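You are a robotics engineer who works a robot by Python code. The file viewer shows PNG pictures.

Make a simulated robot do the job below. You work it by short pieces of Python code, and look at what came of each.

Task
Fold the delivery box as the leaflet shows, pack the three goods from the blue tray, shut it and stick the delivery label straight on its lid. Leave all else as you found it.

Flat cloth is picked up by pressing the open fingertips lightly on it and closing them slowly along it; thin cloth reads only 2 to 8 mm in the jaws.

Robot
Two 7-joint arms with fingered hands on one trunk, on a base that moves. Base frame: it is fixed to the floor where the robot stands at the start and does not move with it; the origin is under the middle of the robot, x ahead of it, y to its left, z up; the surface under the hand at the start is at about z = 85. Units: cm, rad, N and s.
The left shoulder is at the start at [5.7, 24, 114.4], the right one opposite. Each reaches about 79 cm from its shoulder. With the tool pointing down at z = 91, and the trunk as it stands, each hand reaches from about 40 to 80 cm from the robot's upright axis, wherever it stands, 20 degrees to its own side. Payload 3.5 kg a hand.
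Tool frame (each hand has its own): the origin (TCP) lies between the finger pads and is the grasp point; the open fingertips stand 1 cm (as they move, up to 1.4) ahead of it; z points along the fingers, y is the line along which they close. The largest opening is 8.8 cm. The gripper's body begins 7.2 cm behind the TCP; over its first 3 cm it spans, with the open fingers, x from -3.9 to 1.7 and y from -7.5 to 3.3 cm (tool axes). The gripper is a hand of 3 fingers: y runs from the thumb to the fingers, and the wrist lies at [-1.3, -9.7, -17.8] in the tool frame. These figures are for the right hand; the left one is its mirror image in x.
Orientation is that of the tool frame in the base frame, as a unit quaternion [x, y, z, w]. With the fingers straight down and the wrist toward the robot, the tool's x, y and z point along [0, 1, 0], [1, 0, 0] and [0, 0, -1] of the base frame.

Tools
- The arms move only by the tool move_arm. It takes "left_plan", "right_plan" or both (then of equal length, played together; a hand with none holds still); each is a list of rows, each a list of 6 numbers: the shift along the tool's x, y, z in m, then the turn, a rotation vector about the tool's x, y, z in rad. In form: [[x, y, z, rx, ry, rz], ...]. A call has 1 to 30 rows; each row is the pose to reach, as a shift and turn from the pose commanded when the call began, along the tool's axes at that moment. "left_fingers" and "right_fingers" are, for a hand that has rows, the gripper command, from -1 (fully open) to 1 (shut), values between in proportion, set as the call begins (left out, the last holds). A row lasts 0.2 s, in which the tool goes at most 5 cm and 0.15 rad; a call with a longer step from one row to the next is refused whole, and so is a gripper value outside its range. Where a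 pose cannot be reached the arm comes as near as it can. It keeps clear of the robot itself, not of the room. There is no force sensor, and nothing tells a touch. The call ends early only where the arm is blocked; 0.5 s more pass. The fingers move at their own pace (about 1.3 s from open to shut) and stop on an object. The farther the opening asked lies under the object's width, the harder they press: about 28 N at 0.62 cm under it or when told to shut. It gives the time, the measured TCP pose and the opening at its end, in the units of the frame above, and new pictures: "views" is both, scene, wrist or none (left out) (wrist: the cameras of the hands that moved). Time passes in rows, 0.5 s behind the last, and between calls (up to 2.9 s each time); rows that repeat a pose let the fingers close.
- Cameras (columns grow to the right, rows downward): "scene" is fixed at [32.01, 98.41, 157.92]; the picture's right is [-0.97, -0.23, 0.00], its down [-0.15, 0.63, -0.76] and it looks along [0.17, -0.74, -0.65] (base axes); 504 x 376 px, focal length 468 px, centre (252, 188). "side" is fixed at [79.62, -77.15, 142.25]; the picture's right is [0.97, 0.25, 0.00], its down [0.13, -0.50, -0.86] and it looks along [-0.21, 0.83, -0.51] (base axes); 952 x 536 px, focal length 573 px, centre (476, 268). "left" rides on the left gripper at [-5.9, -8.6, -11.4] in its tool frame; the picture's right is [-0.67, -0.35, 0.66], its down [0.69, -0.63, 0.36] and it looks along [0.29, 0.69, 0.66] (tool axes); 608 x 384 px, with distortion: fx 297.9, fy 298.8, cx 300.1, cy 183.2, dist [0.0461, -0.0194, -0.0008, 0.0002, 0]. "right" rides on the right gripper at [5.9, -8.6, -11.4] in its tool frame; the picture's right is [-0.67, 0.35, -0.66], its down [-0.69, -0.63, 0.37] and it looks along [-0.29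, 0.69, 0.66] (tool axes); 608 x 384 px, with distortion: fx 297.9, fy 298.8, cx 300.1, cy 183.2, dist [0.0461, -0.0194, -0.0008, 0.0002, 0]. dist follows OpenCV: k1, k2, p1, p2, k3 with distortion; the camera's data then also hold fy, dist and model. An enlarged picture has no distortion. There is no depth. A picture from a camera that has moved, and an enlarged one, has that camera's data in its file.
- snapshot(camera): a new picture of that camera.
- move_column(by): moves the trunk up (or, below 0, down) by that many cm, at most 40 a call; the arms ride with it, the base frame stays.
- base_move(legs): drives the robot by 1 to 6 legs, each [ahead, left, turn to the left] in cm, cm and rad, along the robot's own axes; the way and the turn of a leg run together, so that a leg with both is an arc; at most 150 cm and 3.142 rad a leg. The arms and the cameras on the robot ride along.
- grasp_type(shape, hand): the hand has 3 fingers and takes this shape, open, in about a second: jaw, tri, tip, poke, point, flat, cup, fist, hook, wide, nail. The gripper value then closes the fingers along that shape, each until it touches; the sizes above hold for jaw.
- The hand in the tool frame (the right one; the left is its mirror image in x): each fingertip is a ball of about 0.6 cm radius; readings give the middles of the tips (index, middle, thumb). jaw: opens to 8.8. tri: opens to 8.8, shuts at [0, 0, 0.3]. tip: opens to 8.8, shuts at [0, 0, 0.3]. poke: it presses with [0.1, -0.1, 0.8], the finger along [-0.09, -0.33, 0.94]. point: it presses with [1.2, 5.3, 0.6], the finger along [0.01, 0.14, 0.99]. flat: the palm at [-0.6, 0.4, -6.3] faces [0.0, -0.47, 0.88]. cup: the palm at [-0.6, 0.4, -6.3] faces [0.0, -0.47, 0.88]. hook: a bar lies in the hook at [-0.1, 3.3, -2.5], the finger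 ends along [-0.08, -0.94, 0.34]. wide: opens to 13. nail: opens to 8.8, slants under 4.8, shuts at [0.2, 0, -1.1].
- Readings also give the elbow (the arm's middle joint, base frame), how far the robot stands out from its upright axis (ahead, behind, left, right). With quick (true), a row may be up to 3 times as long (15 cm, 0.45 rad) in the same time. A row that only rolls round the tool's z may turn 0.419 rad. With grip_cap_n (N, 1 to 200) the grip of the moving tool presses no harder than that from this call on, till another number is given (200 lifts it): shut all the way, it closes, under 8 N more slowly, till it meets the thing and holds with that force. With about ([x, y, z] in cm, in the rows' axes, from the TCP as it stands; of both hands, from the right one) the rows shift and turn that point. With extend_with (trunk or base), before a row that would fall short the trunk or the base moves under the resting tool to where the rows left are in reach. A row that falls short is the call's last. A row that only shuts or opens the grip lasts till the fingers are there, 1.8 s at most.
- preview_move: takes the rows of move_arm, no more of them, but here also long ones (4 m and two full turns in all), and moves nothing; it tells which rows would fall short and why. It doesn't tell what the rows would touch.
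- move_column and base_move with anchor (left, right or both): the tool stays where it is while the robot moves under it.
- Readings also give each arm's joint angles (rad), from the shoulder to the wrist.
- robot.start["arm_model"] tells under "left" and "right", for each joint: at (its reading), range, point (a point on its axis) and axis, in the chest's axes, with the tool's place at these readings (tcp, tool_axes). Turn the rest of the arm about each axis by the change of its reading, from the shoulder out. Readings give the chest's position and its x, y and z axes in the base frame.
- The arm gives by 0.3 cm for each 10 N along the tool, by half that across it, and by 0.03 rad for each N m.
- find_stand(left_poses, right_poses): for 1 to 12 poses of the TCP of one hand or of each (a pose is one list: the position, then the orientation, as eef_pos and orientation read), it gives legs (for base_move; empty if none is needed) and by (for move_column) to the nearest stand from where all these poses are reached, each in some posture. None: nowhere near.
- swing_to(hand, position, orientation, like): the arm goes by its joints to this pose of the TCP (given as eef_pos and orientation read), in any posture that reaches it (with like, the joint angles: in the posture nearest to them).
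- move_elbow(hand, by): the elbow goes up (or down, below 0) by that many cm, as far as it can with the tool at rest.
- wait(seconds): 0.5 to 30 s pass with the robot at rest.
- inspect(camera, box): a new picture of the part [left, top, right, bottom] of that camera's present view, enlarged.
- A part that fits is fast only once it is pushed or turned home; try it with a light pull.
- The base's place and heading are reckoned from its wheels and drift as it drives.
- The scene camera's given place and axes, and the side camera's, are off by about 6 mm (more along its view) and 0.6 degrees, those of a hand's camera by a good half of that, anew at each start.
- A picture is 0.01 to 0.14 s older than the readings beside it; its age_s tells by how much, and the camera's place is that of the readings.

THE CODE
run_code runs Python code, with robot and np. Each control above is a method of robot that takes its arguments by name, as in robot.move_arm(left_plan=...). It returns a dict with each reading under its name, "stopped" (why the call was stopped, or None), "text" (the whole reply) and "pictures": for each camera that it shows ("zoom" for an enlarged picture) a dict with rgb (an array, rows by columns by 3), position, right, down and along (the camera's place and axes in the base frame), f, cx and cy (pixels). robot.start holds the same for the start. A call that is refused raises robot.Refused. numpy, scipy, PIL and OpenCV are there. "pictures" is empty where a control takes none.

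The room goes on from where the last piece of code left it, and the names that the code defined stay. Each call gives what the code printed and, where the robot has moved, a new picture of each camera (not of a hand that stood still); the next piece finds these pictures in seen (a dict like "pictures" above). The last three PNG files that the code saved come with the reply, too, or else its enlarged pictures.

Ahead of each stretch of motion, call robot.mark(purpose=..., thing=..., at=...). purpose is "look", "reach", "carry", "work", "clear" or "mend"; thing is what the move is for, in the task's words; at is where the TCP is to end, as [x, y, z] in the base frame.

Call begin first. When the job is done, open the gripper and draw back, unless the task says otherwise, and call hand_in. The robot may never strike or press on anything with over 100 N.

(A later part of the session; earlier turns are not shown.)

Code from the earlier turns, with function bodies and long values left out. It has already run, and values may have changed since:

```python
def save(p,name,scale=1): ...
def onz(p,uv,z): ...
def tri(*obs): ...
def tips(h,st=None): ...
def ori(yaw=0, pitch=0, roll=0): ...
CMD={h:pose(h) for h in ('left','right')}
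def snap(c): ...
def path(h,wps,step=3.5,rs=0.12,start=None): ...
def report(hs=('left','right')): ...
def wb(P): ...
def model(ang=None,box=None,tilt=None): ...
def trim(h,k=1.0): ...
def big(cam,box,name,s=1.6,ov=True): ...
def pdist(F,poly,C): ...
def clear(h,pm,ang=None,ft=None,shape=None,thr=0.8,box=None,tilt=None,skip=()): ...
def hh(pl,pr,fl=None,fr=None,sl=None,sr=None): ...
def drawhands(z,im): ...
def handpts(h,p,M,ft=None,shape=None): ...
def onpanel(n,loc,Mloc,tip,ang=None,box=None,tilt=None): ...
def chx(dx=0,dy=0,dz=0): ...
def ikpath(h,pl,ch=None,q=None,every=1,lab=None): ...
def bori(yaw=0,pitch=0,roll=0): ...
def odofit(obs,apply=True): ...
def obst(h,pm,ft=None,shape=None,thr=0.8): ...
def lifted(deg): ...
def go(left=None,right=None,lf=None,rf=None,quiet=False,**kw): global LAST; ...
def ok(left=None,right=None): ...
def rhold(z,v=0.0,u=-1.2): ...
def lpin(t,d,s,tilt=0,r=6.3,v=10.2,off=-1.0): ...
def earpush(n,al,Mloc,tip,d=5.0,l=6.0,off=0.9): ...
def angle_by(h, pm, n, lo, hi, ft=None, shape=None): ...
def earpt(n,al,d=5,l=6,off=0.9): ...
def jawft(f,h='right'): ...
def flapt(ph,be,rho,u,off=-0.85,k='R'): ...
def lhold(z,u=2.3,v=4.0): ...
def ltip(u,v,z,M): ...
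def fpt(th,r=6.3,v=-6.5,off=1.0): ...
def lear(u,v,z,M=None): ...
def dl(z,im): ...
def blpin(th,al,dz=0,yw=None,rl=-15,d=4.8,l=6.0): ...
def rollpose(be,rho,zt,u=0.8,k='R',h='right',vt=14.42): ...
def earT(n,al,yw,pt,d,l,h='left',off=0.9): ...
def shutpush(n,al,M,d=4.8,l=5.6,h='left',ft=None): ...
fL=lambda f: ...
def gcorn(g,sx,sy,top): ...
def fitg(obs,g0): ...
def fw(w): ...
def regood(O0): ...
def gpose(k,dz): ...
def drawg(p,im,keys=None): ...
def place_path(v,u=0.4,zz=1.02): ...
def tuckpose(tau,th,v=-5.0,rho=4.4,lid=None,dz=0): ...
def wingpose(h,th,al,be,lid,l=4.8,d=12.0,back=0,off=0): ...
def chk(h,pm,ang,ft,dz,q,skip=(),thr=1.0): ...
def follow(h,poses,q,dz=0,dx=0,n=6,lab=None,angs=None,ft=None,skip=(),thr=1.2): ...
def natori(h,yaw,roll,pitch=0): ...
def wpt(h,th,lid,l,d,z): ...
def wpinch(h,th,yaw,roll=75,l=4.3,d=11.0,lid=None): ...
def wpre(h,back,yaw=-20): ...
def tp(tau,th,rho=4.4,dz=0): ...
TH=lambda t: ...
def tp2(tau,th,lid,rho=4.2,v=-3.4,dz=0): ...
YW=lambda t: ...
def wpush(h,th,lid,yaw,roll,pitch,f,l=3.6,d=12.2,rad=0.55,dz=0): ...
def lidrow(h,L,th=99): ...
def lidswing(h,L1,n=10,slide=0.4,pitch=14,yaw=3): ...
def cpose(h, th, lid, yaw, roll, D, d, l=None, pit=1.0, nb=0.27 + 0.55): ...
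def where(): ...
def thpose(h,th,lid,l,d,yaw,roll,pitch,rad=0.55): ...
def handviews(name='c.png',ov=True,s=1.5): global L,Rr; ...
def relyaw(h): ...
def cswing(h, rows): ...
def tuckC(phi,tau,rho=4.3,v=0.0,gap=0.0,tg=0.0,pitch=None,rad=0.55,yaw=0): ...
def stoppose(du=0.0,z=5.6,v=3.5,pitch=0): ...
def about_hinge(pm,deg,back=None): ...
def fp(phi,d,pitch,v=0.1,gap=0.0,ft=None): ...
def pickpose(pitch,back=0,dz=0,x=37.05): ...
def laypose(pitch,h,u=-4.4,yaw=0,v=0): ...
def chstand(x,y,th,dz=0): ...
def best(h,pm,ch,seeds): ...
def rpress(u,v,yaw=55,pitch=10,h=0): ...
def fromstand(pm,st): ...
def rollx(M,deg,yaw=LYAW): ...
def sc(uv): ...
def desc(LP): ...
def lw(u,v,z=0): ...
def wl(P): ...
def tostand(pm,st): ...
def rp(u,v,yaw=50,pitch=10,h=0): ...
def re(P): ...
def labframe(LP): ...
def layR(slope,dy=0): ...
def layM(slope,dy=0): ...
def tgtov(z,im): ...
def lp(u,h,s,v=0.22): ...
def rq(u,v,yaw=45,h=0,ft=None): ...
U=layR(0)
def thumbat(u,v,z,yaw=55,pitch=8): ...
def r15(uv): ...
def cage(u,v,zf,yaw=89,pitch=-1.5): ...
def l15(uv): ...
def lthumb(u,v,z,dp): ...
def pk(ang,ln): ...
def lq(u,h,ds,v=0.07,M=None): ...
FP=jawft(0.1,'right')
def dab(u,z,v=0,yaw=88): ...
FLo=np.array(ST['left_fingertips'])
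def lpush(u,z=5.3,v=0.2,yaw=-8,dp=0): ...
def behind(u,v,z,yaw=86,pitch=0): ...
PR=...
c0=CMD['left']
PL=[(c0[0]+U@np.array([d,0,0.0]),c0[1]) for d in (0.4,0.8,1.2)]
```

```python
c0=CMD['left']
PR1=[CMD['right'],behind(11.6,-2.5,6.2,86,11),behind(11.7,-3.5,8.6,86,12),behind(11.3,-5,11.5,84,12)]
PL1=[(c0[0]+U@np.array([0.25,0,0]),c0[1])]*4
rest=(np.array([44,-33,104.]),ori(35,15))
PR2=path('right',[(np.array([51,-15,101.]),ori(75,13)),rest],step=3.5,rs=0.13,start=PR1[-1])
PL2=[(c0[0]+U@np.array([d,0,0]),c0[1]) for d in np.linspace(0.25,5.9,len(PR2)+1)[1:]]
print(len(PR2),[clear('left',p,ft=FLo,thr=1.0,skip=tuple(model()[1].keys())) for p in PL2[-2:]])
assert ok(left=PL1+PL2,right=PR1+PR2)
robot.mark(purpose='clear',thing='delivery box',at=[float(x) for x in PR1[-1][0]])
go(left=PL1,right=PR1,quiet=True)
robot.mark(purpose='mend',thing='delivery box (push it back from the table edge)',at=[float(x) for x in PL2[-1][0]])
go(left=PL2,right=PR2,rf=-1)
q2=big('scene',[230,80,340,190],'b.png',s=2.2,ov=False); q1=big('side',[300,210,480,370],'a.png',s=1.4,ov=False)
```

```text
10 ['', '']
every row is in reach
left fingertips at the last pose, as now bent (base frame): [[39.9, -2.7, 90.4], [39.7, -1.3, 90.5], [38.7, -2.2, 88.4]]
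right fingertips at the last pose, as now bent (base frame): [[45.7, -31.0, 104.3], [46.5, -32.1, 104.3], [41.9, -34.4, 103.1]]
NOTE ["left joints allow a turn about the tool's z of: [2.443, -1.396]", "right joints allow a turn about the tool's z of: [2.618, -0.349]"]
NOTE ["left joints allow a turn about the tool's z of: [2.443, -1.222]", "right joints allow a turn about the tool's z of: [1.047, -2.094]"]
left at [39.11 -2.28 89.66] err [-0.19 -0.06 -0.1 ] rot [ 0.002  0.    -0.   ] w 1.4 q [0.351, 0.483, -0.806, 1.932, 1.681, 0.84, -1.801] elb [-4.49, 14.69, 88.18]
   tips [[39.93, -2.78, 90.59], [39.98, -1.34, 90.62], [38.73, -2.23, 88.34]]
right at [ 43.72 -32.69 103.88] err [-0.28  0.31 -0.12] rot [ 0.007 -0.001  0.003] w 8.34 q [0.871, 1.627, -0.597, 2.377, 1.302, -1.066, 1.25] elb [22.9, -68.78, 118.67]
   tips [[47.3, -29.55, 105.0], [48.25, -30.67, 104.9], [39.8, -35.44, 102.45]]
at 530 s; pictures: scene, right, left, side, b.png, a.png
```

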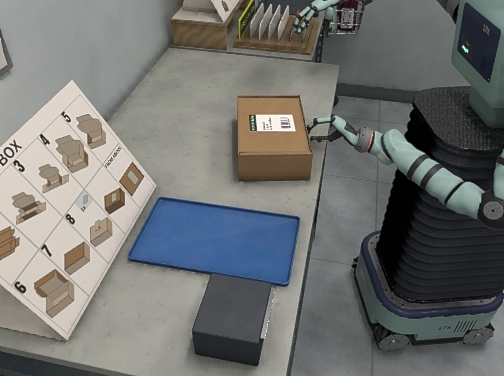

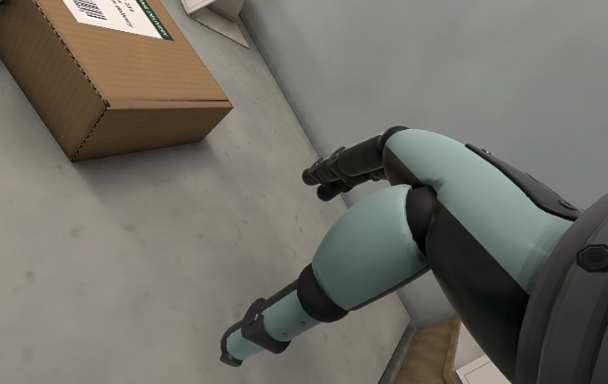

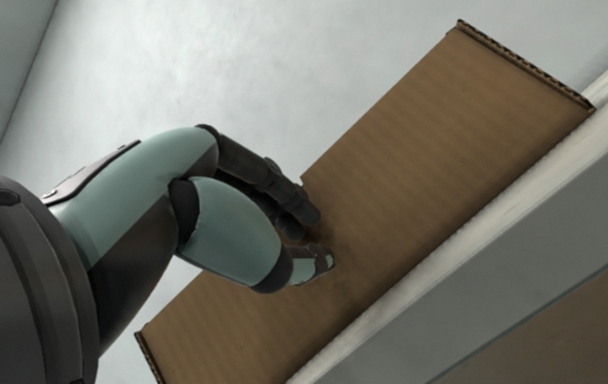

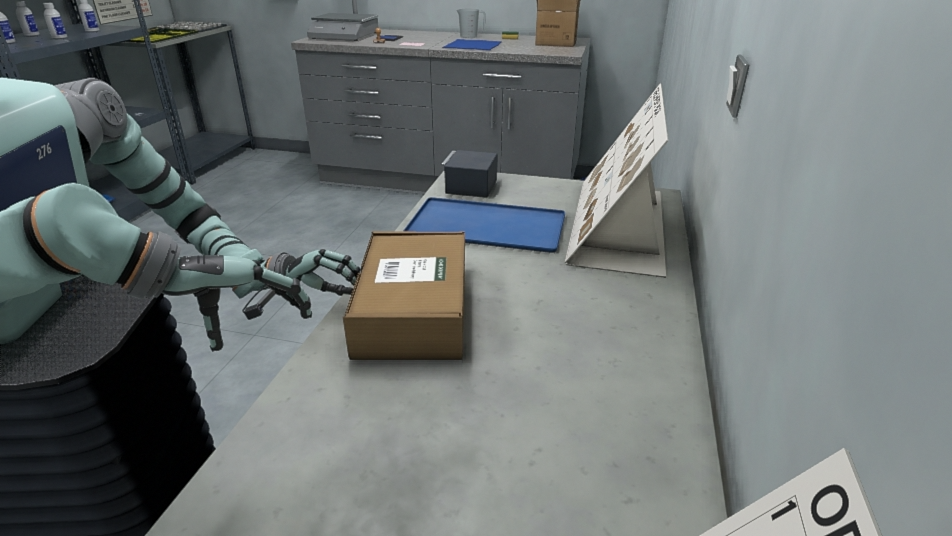

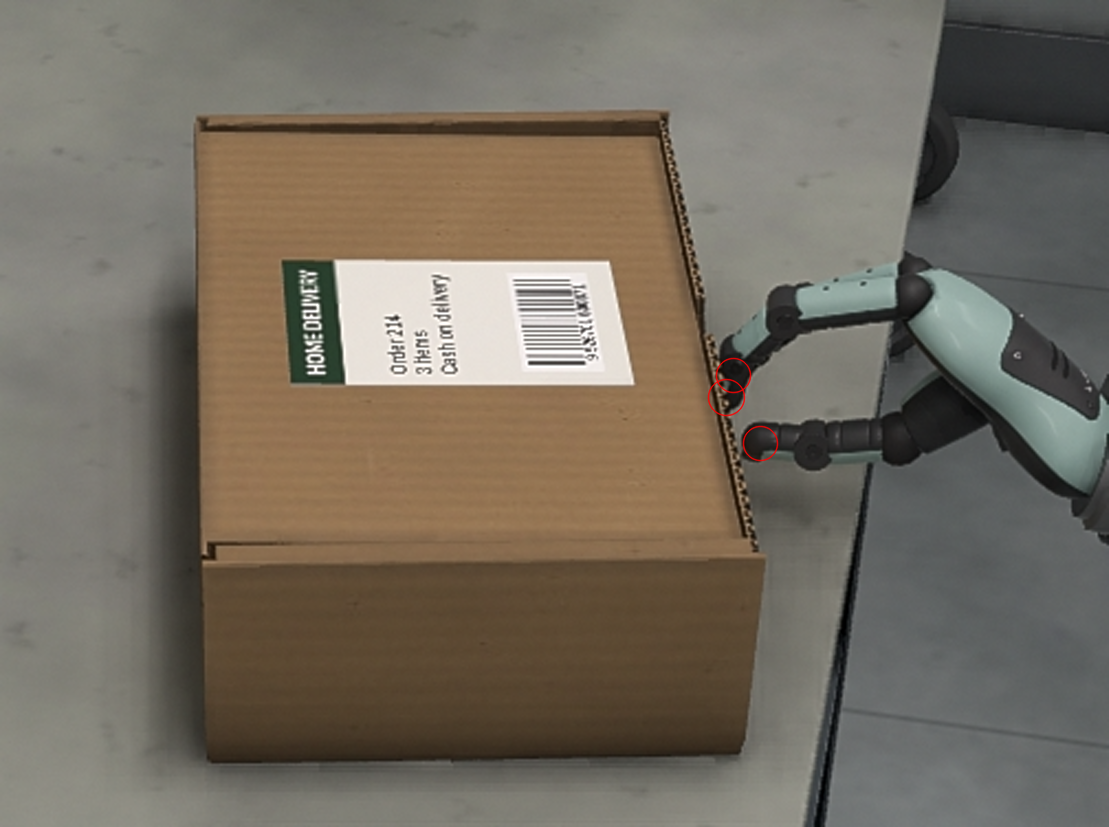

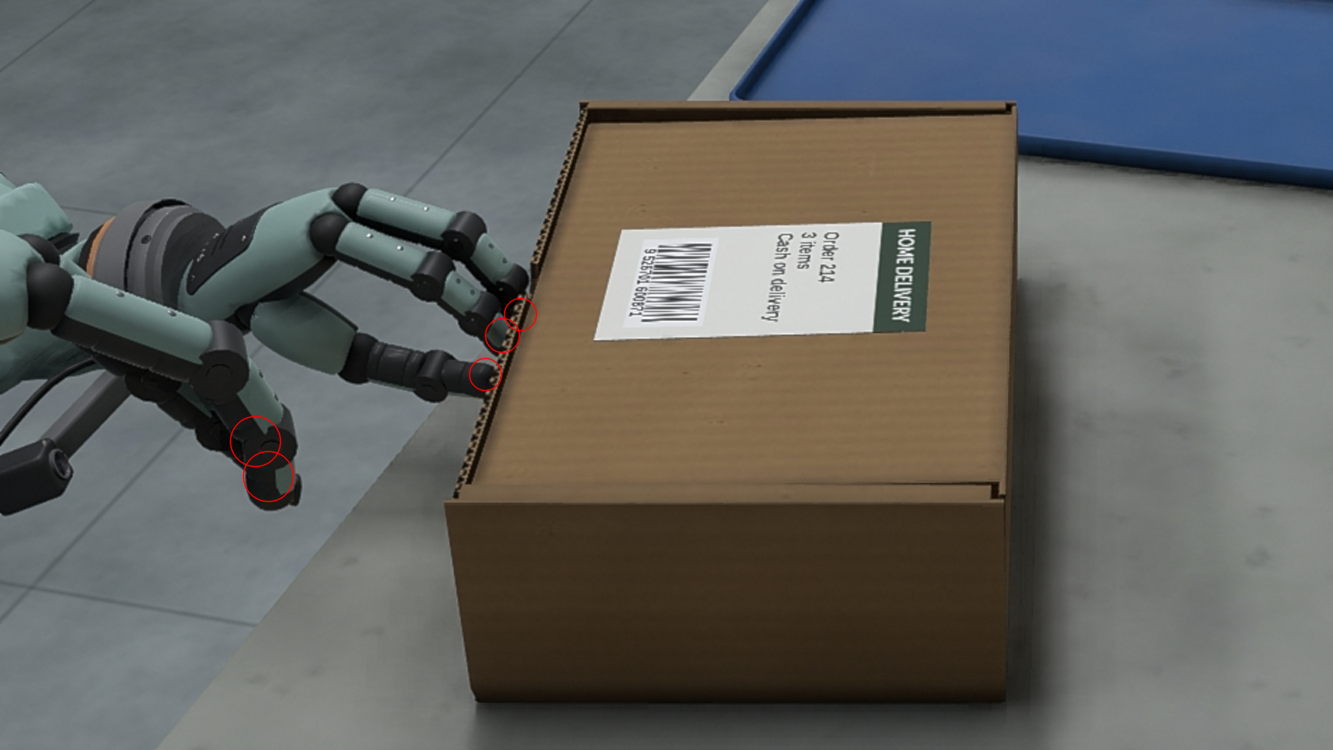

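```python
c0=CMD['left']
P1=[(c0[0]+U@np.array(d,float),c0[1]) for d in ((-2,0,0.7),(-4.8,0.7,3),(-7,2.5,6))]
PL=P1+path('left',[(np.array([29.5,8,100.]),c0[1]),(np.array([28,17,102.]),ori(10,55))],step=3.5,rs=0.12,start=P1[-1])
assert ok(left=PL)
robot.mark(purpose='clear',thing='delivery box',at=[float(x) for x in PL[-1][0]])
go(left=PL,lf=-1)
q2=big('scene',[225,85,330,190],'b.png',s=2.2,ov=False); q1=big('side',[320,215,490,370],'a.png',s=1.4,ov=False)
```

```text
every row is in reach
left fingertips at the last pose, as now bent (base frame): [[28.8, 16.6, 102.7], [28.7, 18.0, 102.7], [27.2, 16.9, 100.7]]
NOTE ["left joints allow a turn about the tool's z of: [4.538, -0.175]"]
left at [ 27.77  16.91 101.87] err [-0.23 -0.09 -0.13] rot [0.005 0.001 0.   ] w 8.14 q [0.019, 1.367, -0.251, 2.489, 2.361, 0.96, -1.717] elb [-16.63, 29.54, 107.37]
   tips [[30.78, 16.91, 105.86], [30.71, 18.36, 105.79], [25.05, 16.43, 97.68]]
at 533 s; pictures: scene, left, side, b.png, a.png
```

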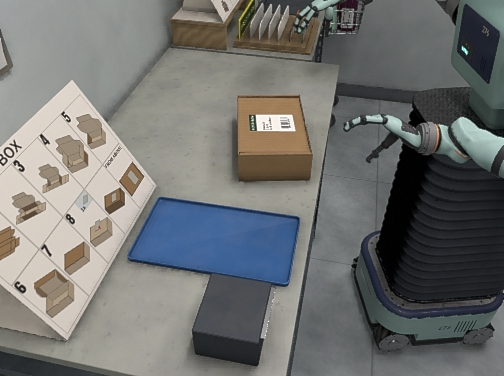

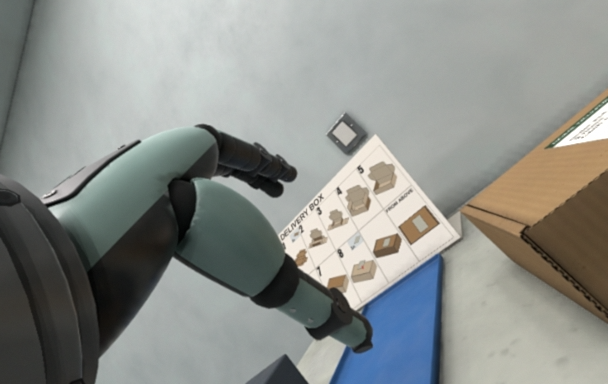

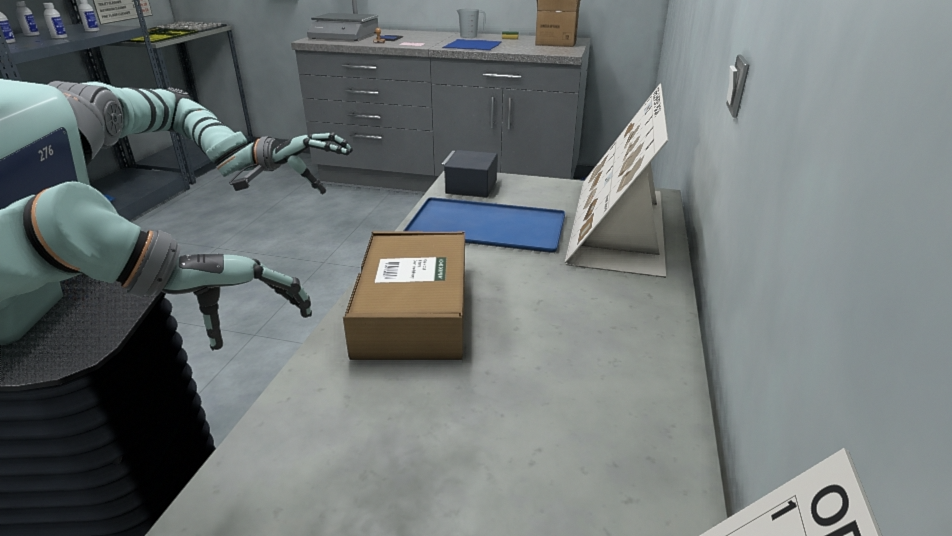

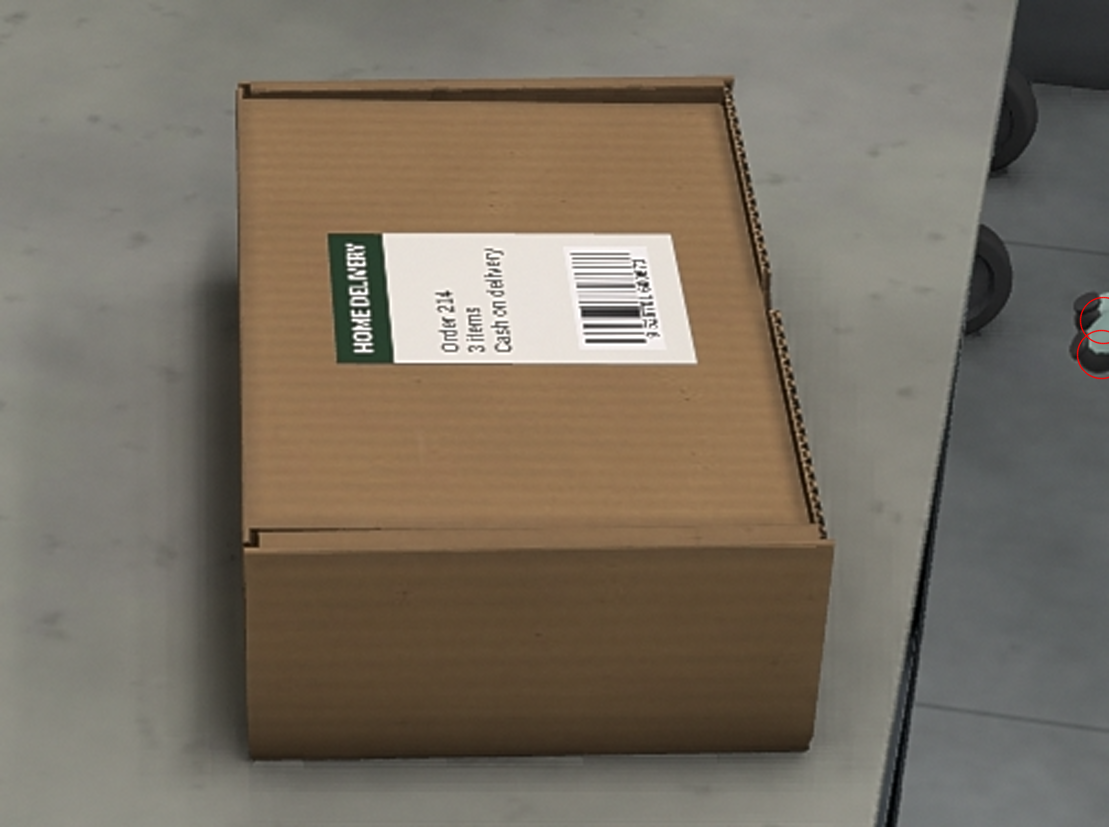

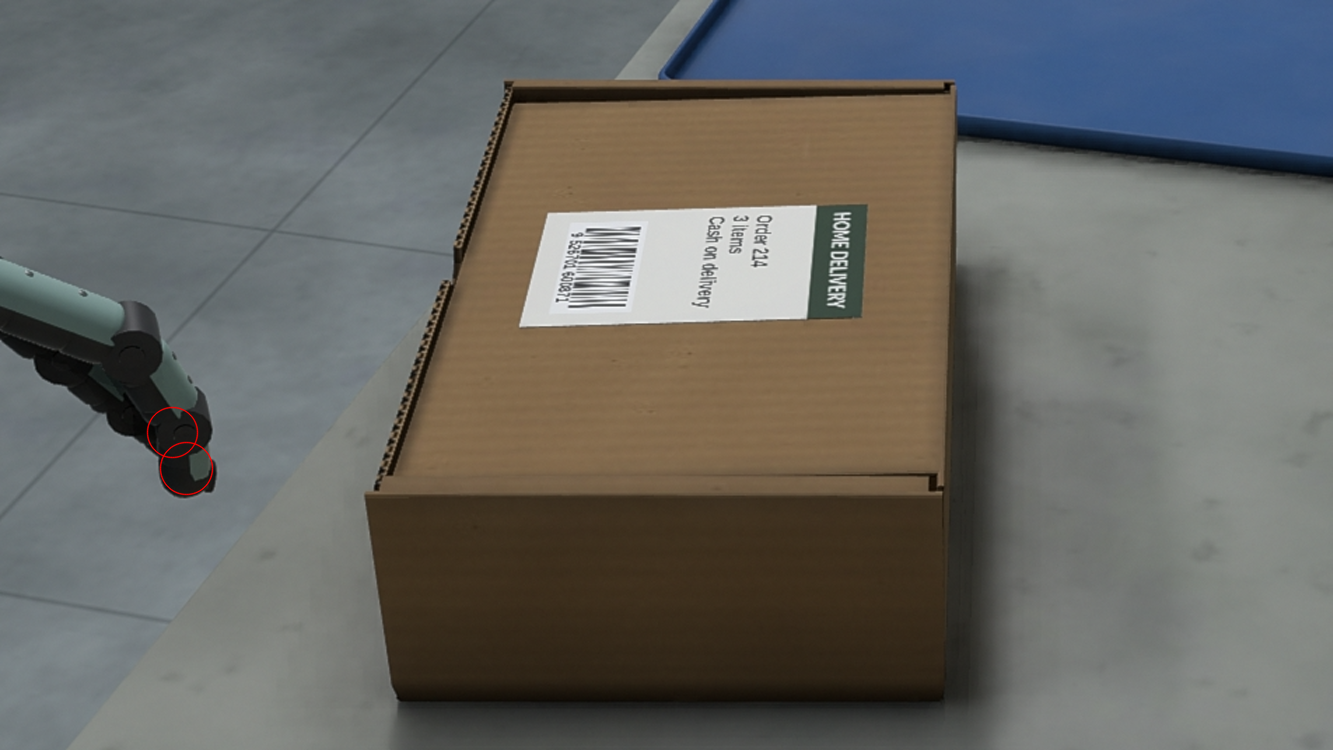

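```python
lab={'nR':((520,327),(670,234)),'nL':((548,213),(697,363)),'fR':((861,317),(328,234)),'fL':((868,204),(337,362))}
lid={'BR':((944,474),(238,100)),'BL':((951,94),(243,530))}
X={k:tri((q1,a),(q2,b)) for k,(a,b) in {**lab,**lid}.items()}
for k,v in X.items(): print(k,np.round(v[0],2),v[1])
X={k:v[0] for k,v in X.items()}
FLc=onz(q1,(515,104),92.6); FRc=onz(q2,(721,104),92.6); print(np.round(FLc,2),np.round(FRc,2))
cl=(X['BR']+X['BL']+FLc+FRc)/4; cb=np.mean([X[k] for k in lab],0)
d=X['BL']-X['BR']+FLc-FRc; ly=np.degrees(np.arctan2(-d[0],d[1])); e=X['fR']+X['fL']-X['nR']-X['nL']; by=np.degrees(np.arctan2(e[1],e[0]))
print('offset',np.round(cb-cl,2),'lid yaw %.1f label yaw %.1f'%(ly,by))
a=robot.start['pictures']; s=snap('scene'); s2=snap('side')
save(np.vstack([np.hstack([a['scene']['rgb'],s['rgb']])]),'a.png')
save(np.hstack([a['side']['rgb'][:,300:800],s2['rgb'][:,300:800]]),'b.png')
```

```text
nR [44.86 -5.5  92.83] [0.01 0.01]
nL [42.82  1.83 92.83] [0. 0.]
fR [55.82 -2.49 93.11] [0.01 0.01]
fL [53.84  4.8  93.14] [0.02 0.02]
BR [ 60.88 -10.39  93.03] [0.02 0.02]
BL [54.51 13.92 93.05] [0.08 0.08]
[38.18  9.71 92.6 ] [ 44.49 -14.69  92.6 ]
offset [-0.18  0.02  0.16] lid yaw 14.6 label yaw 15.2
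at 535 s; pictures: a.png, b.png
```

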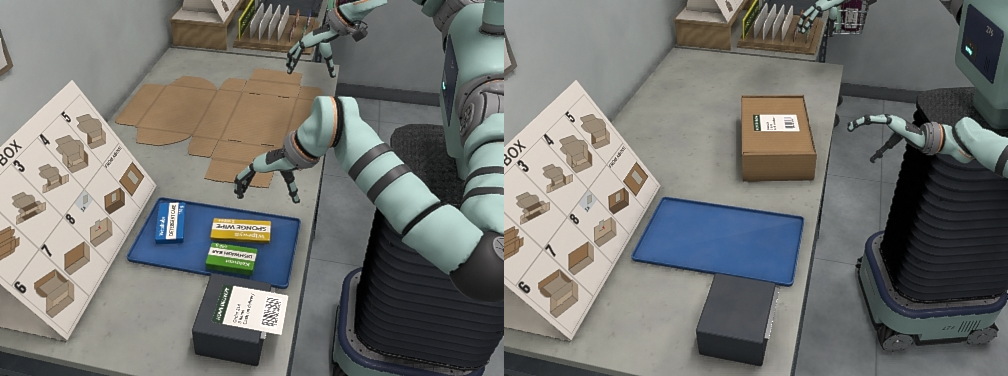

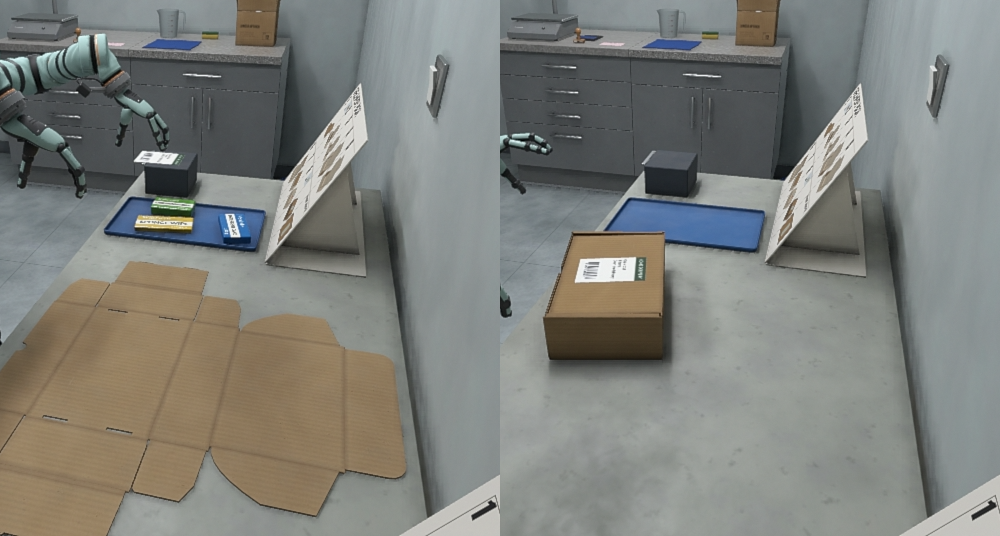

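Request:
hand_in()

```text
Handed in.
```

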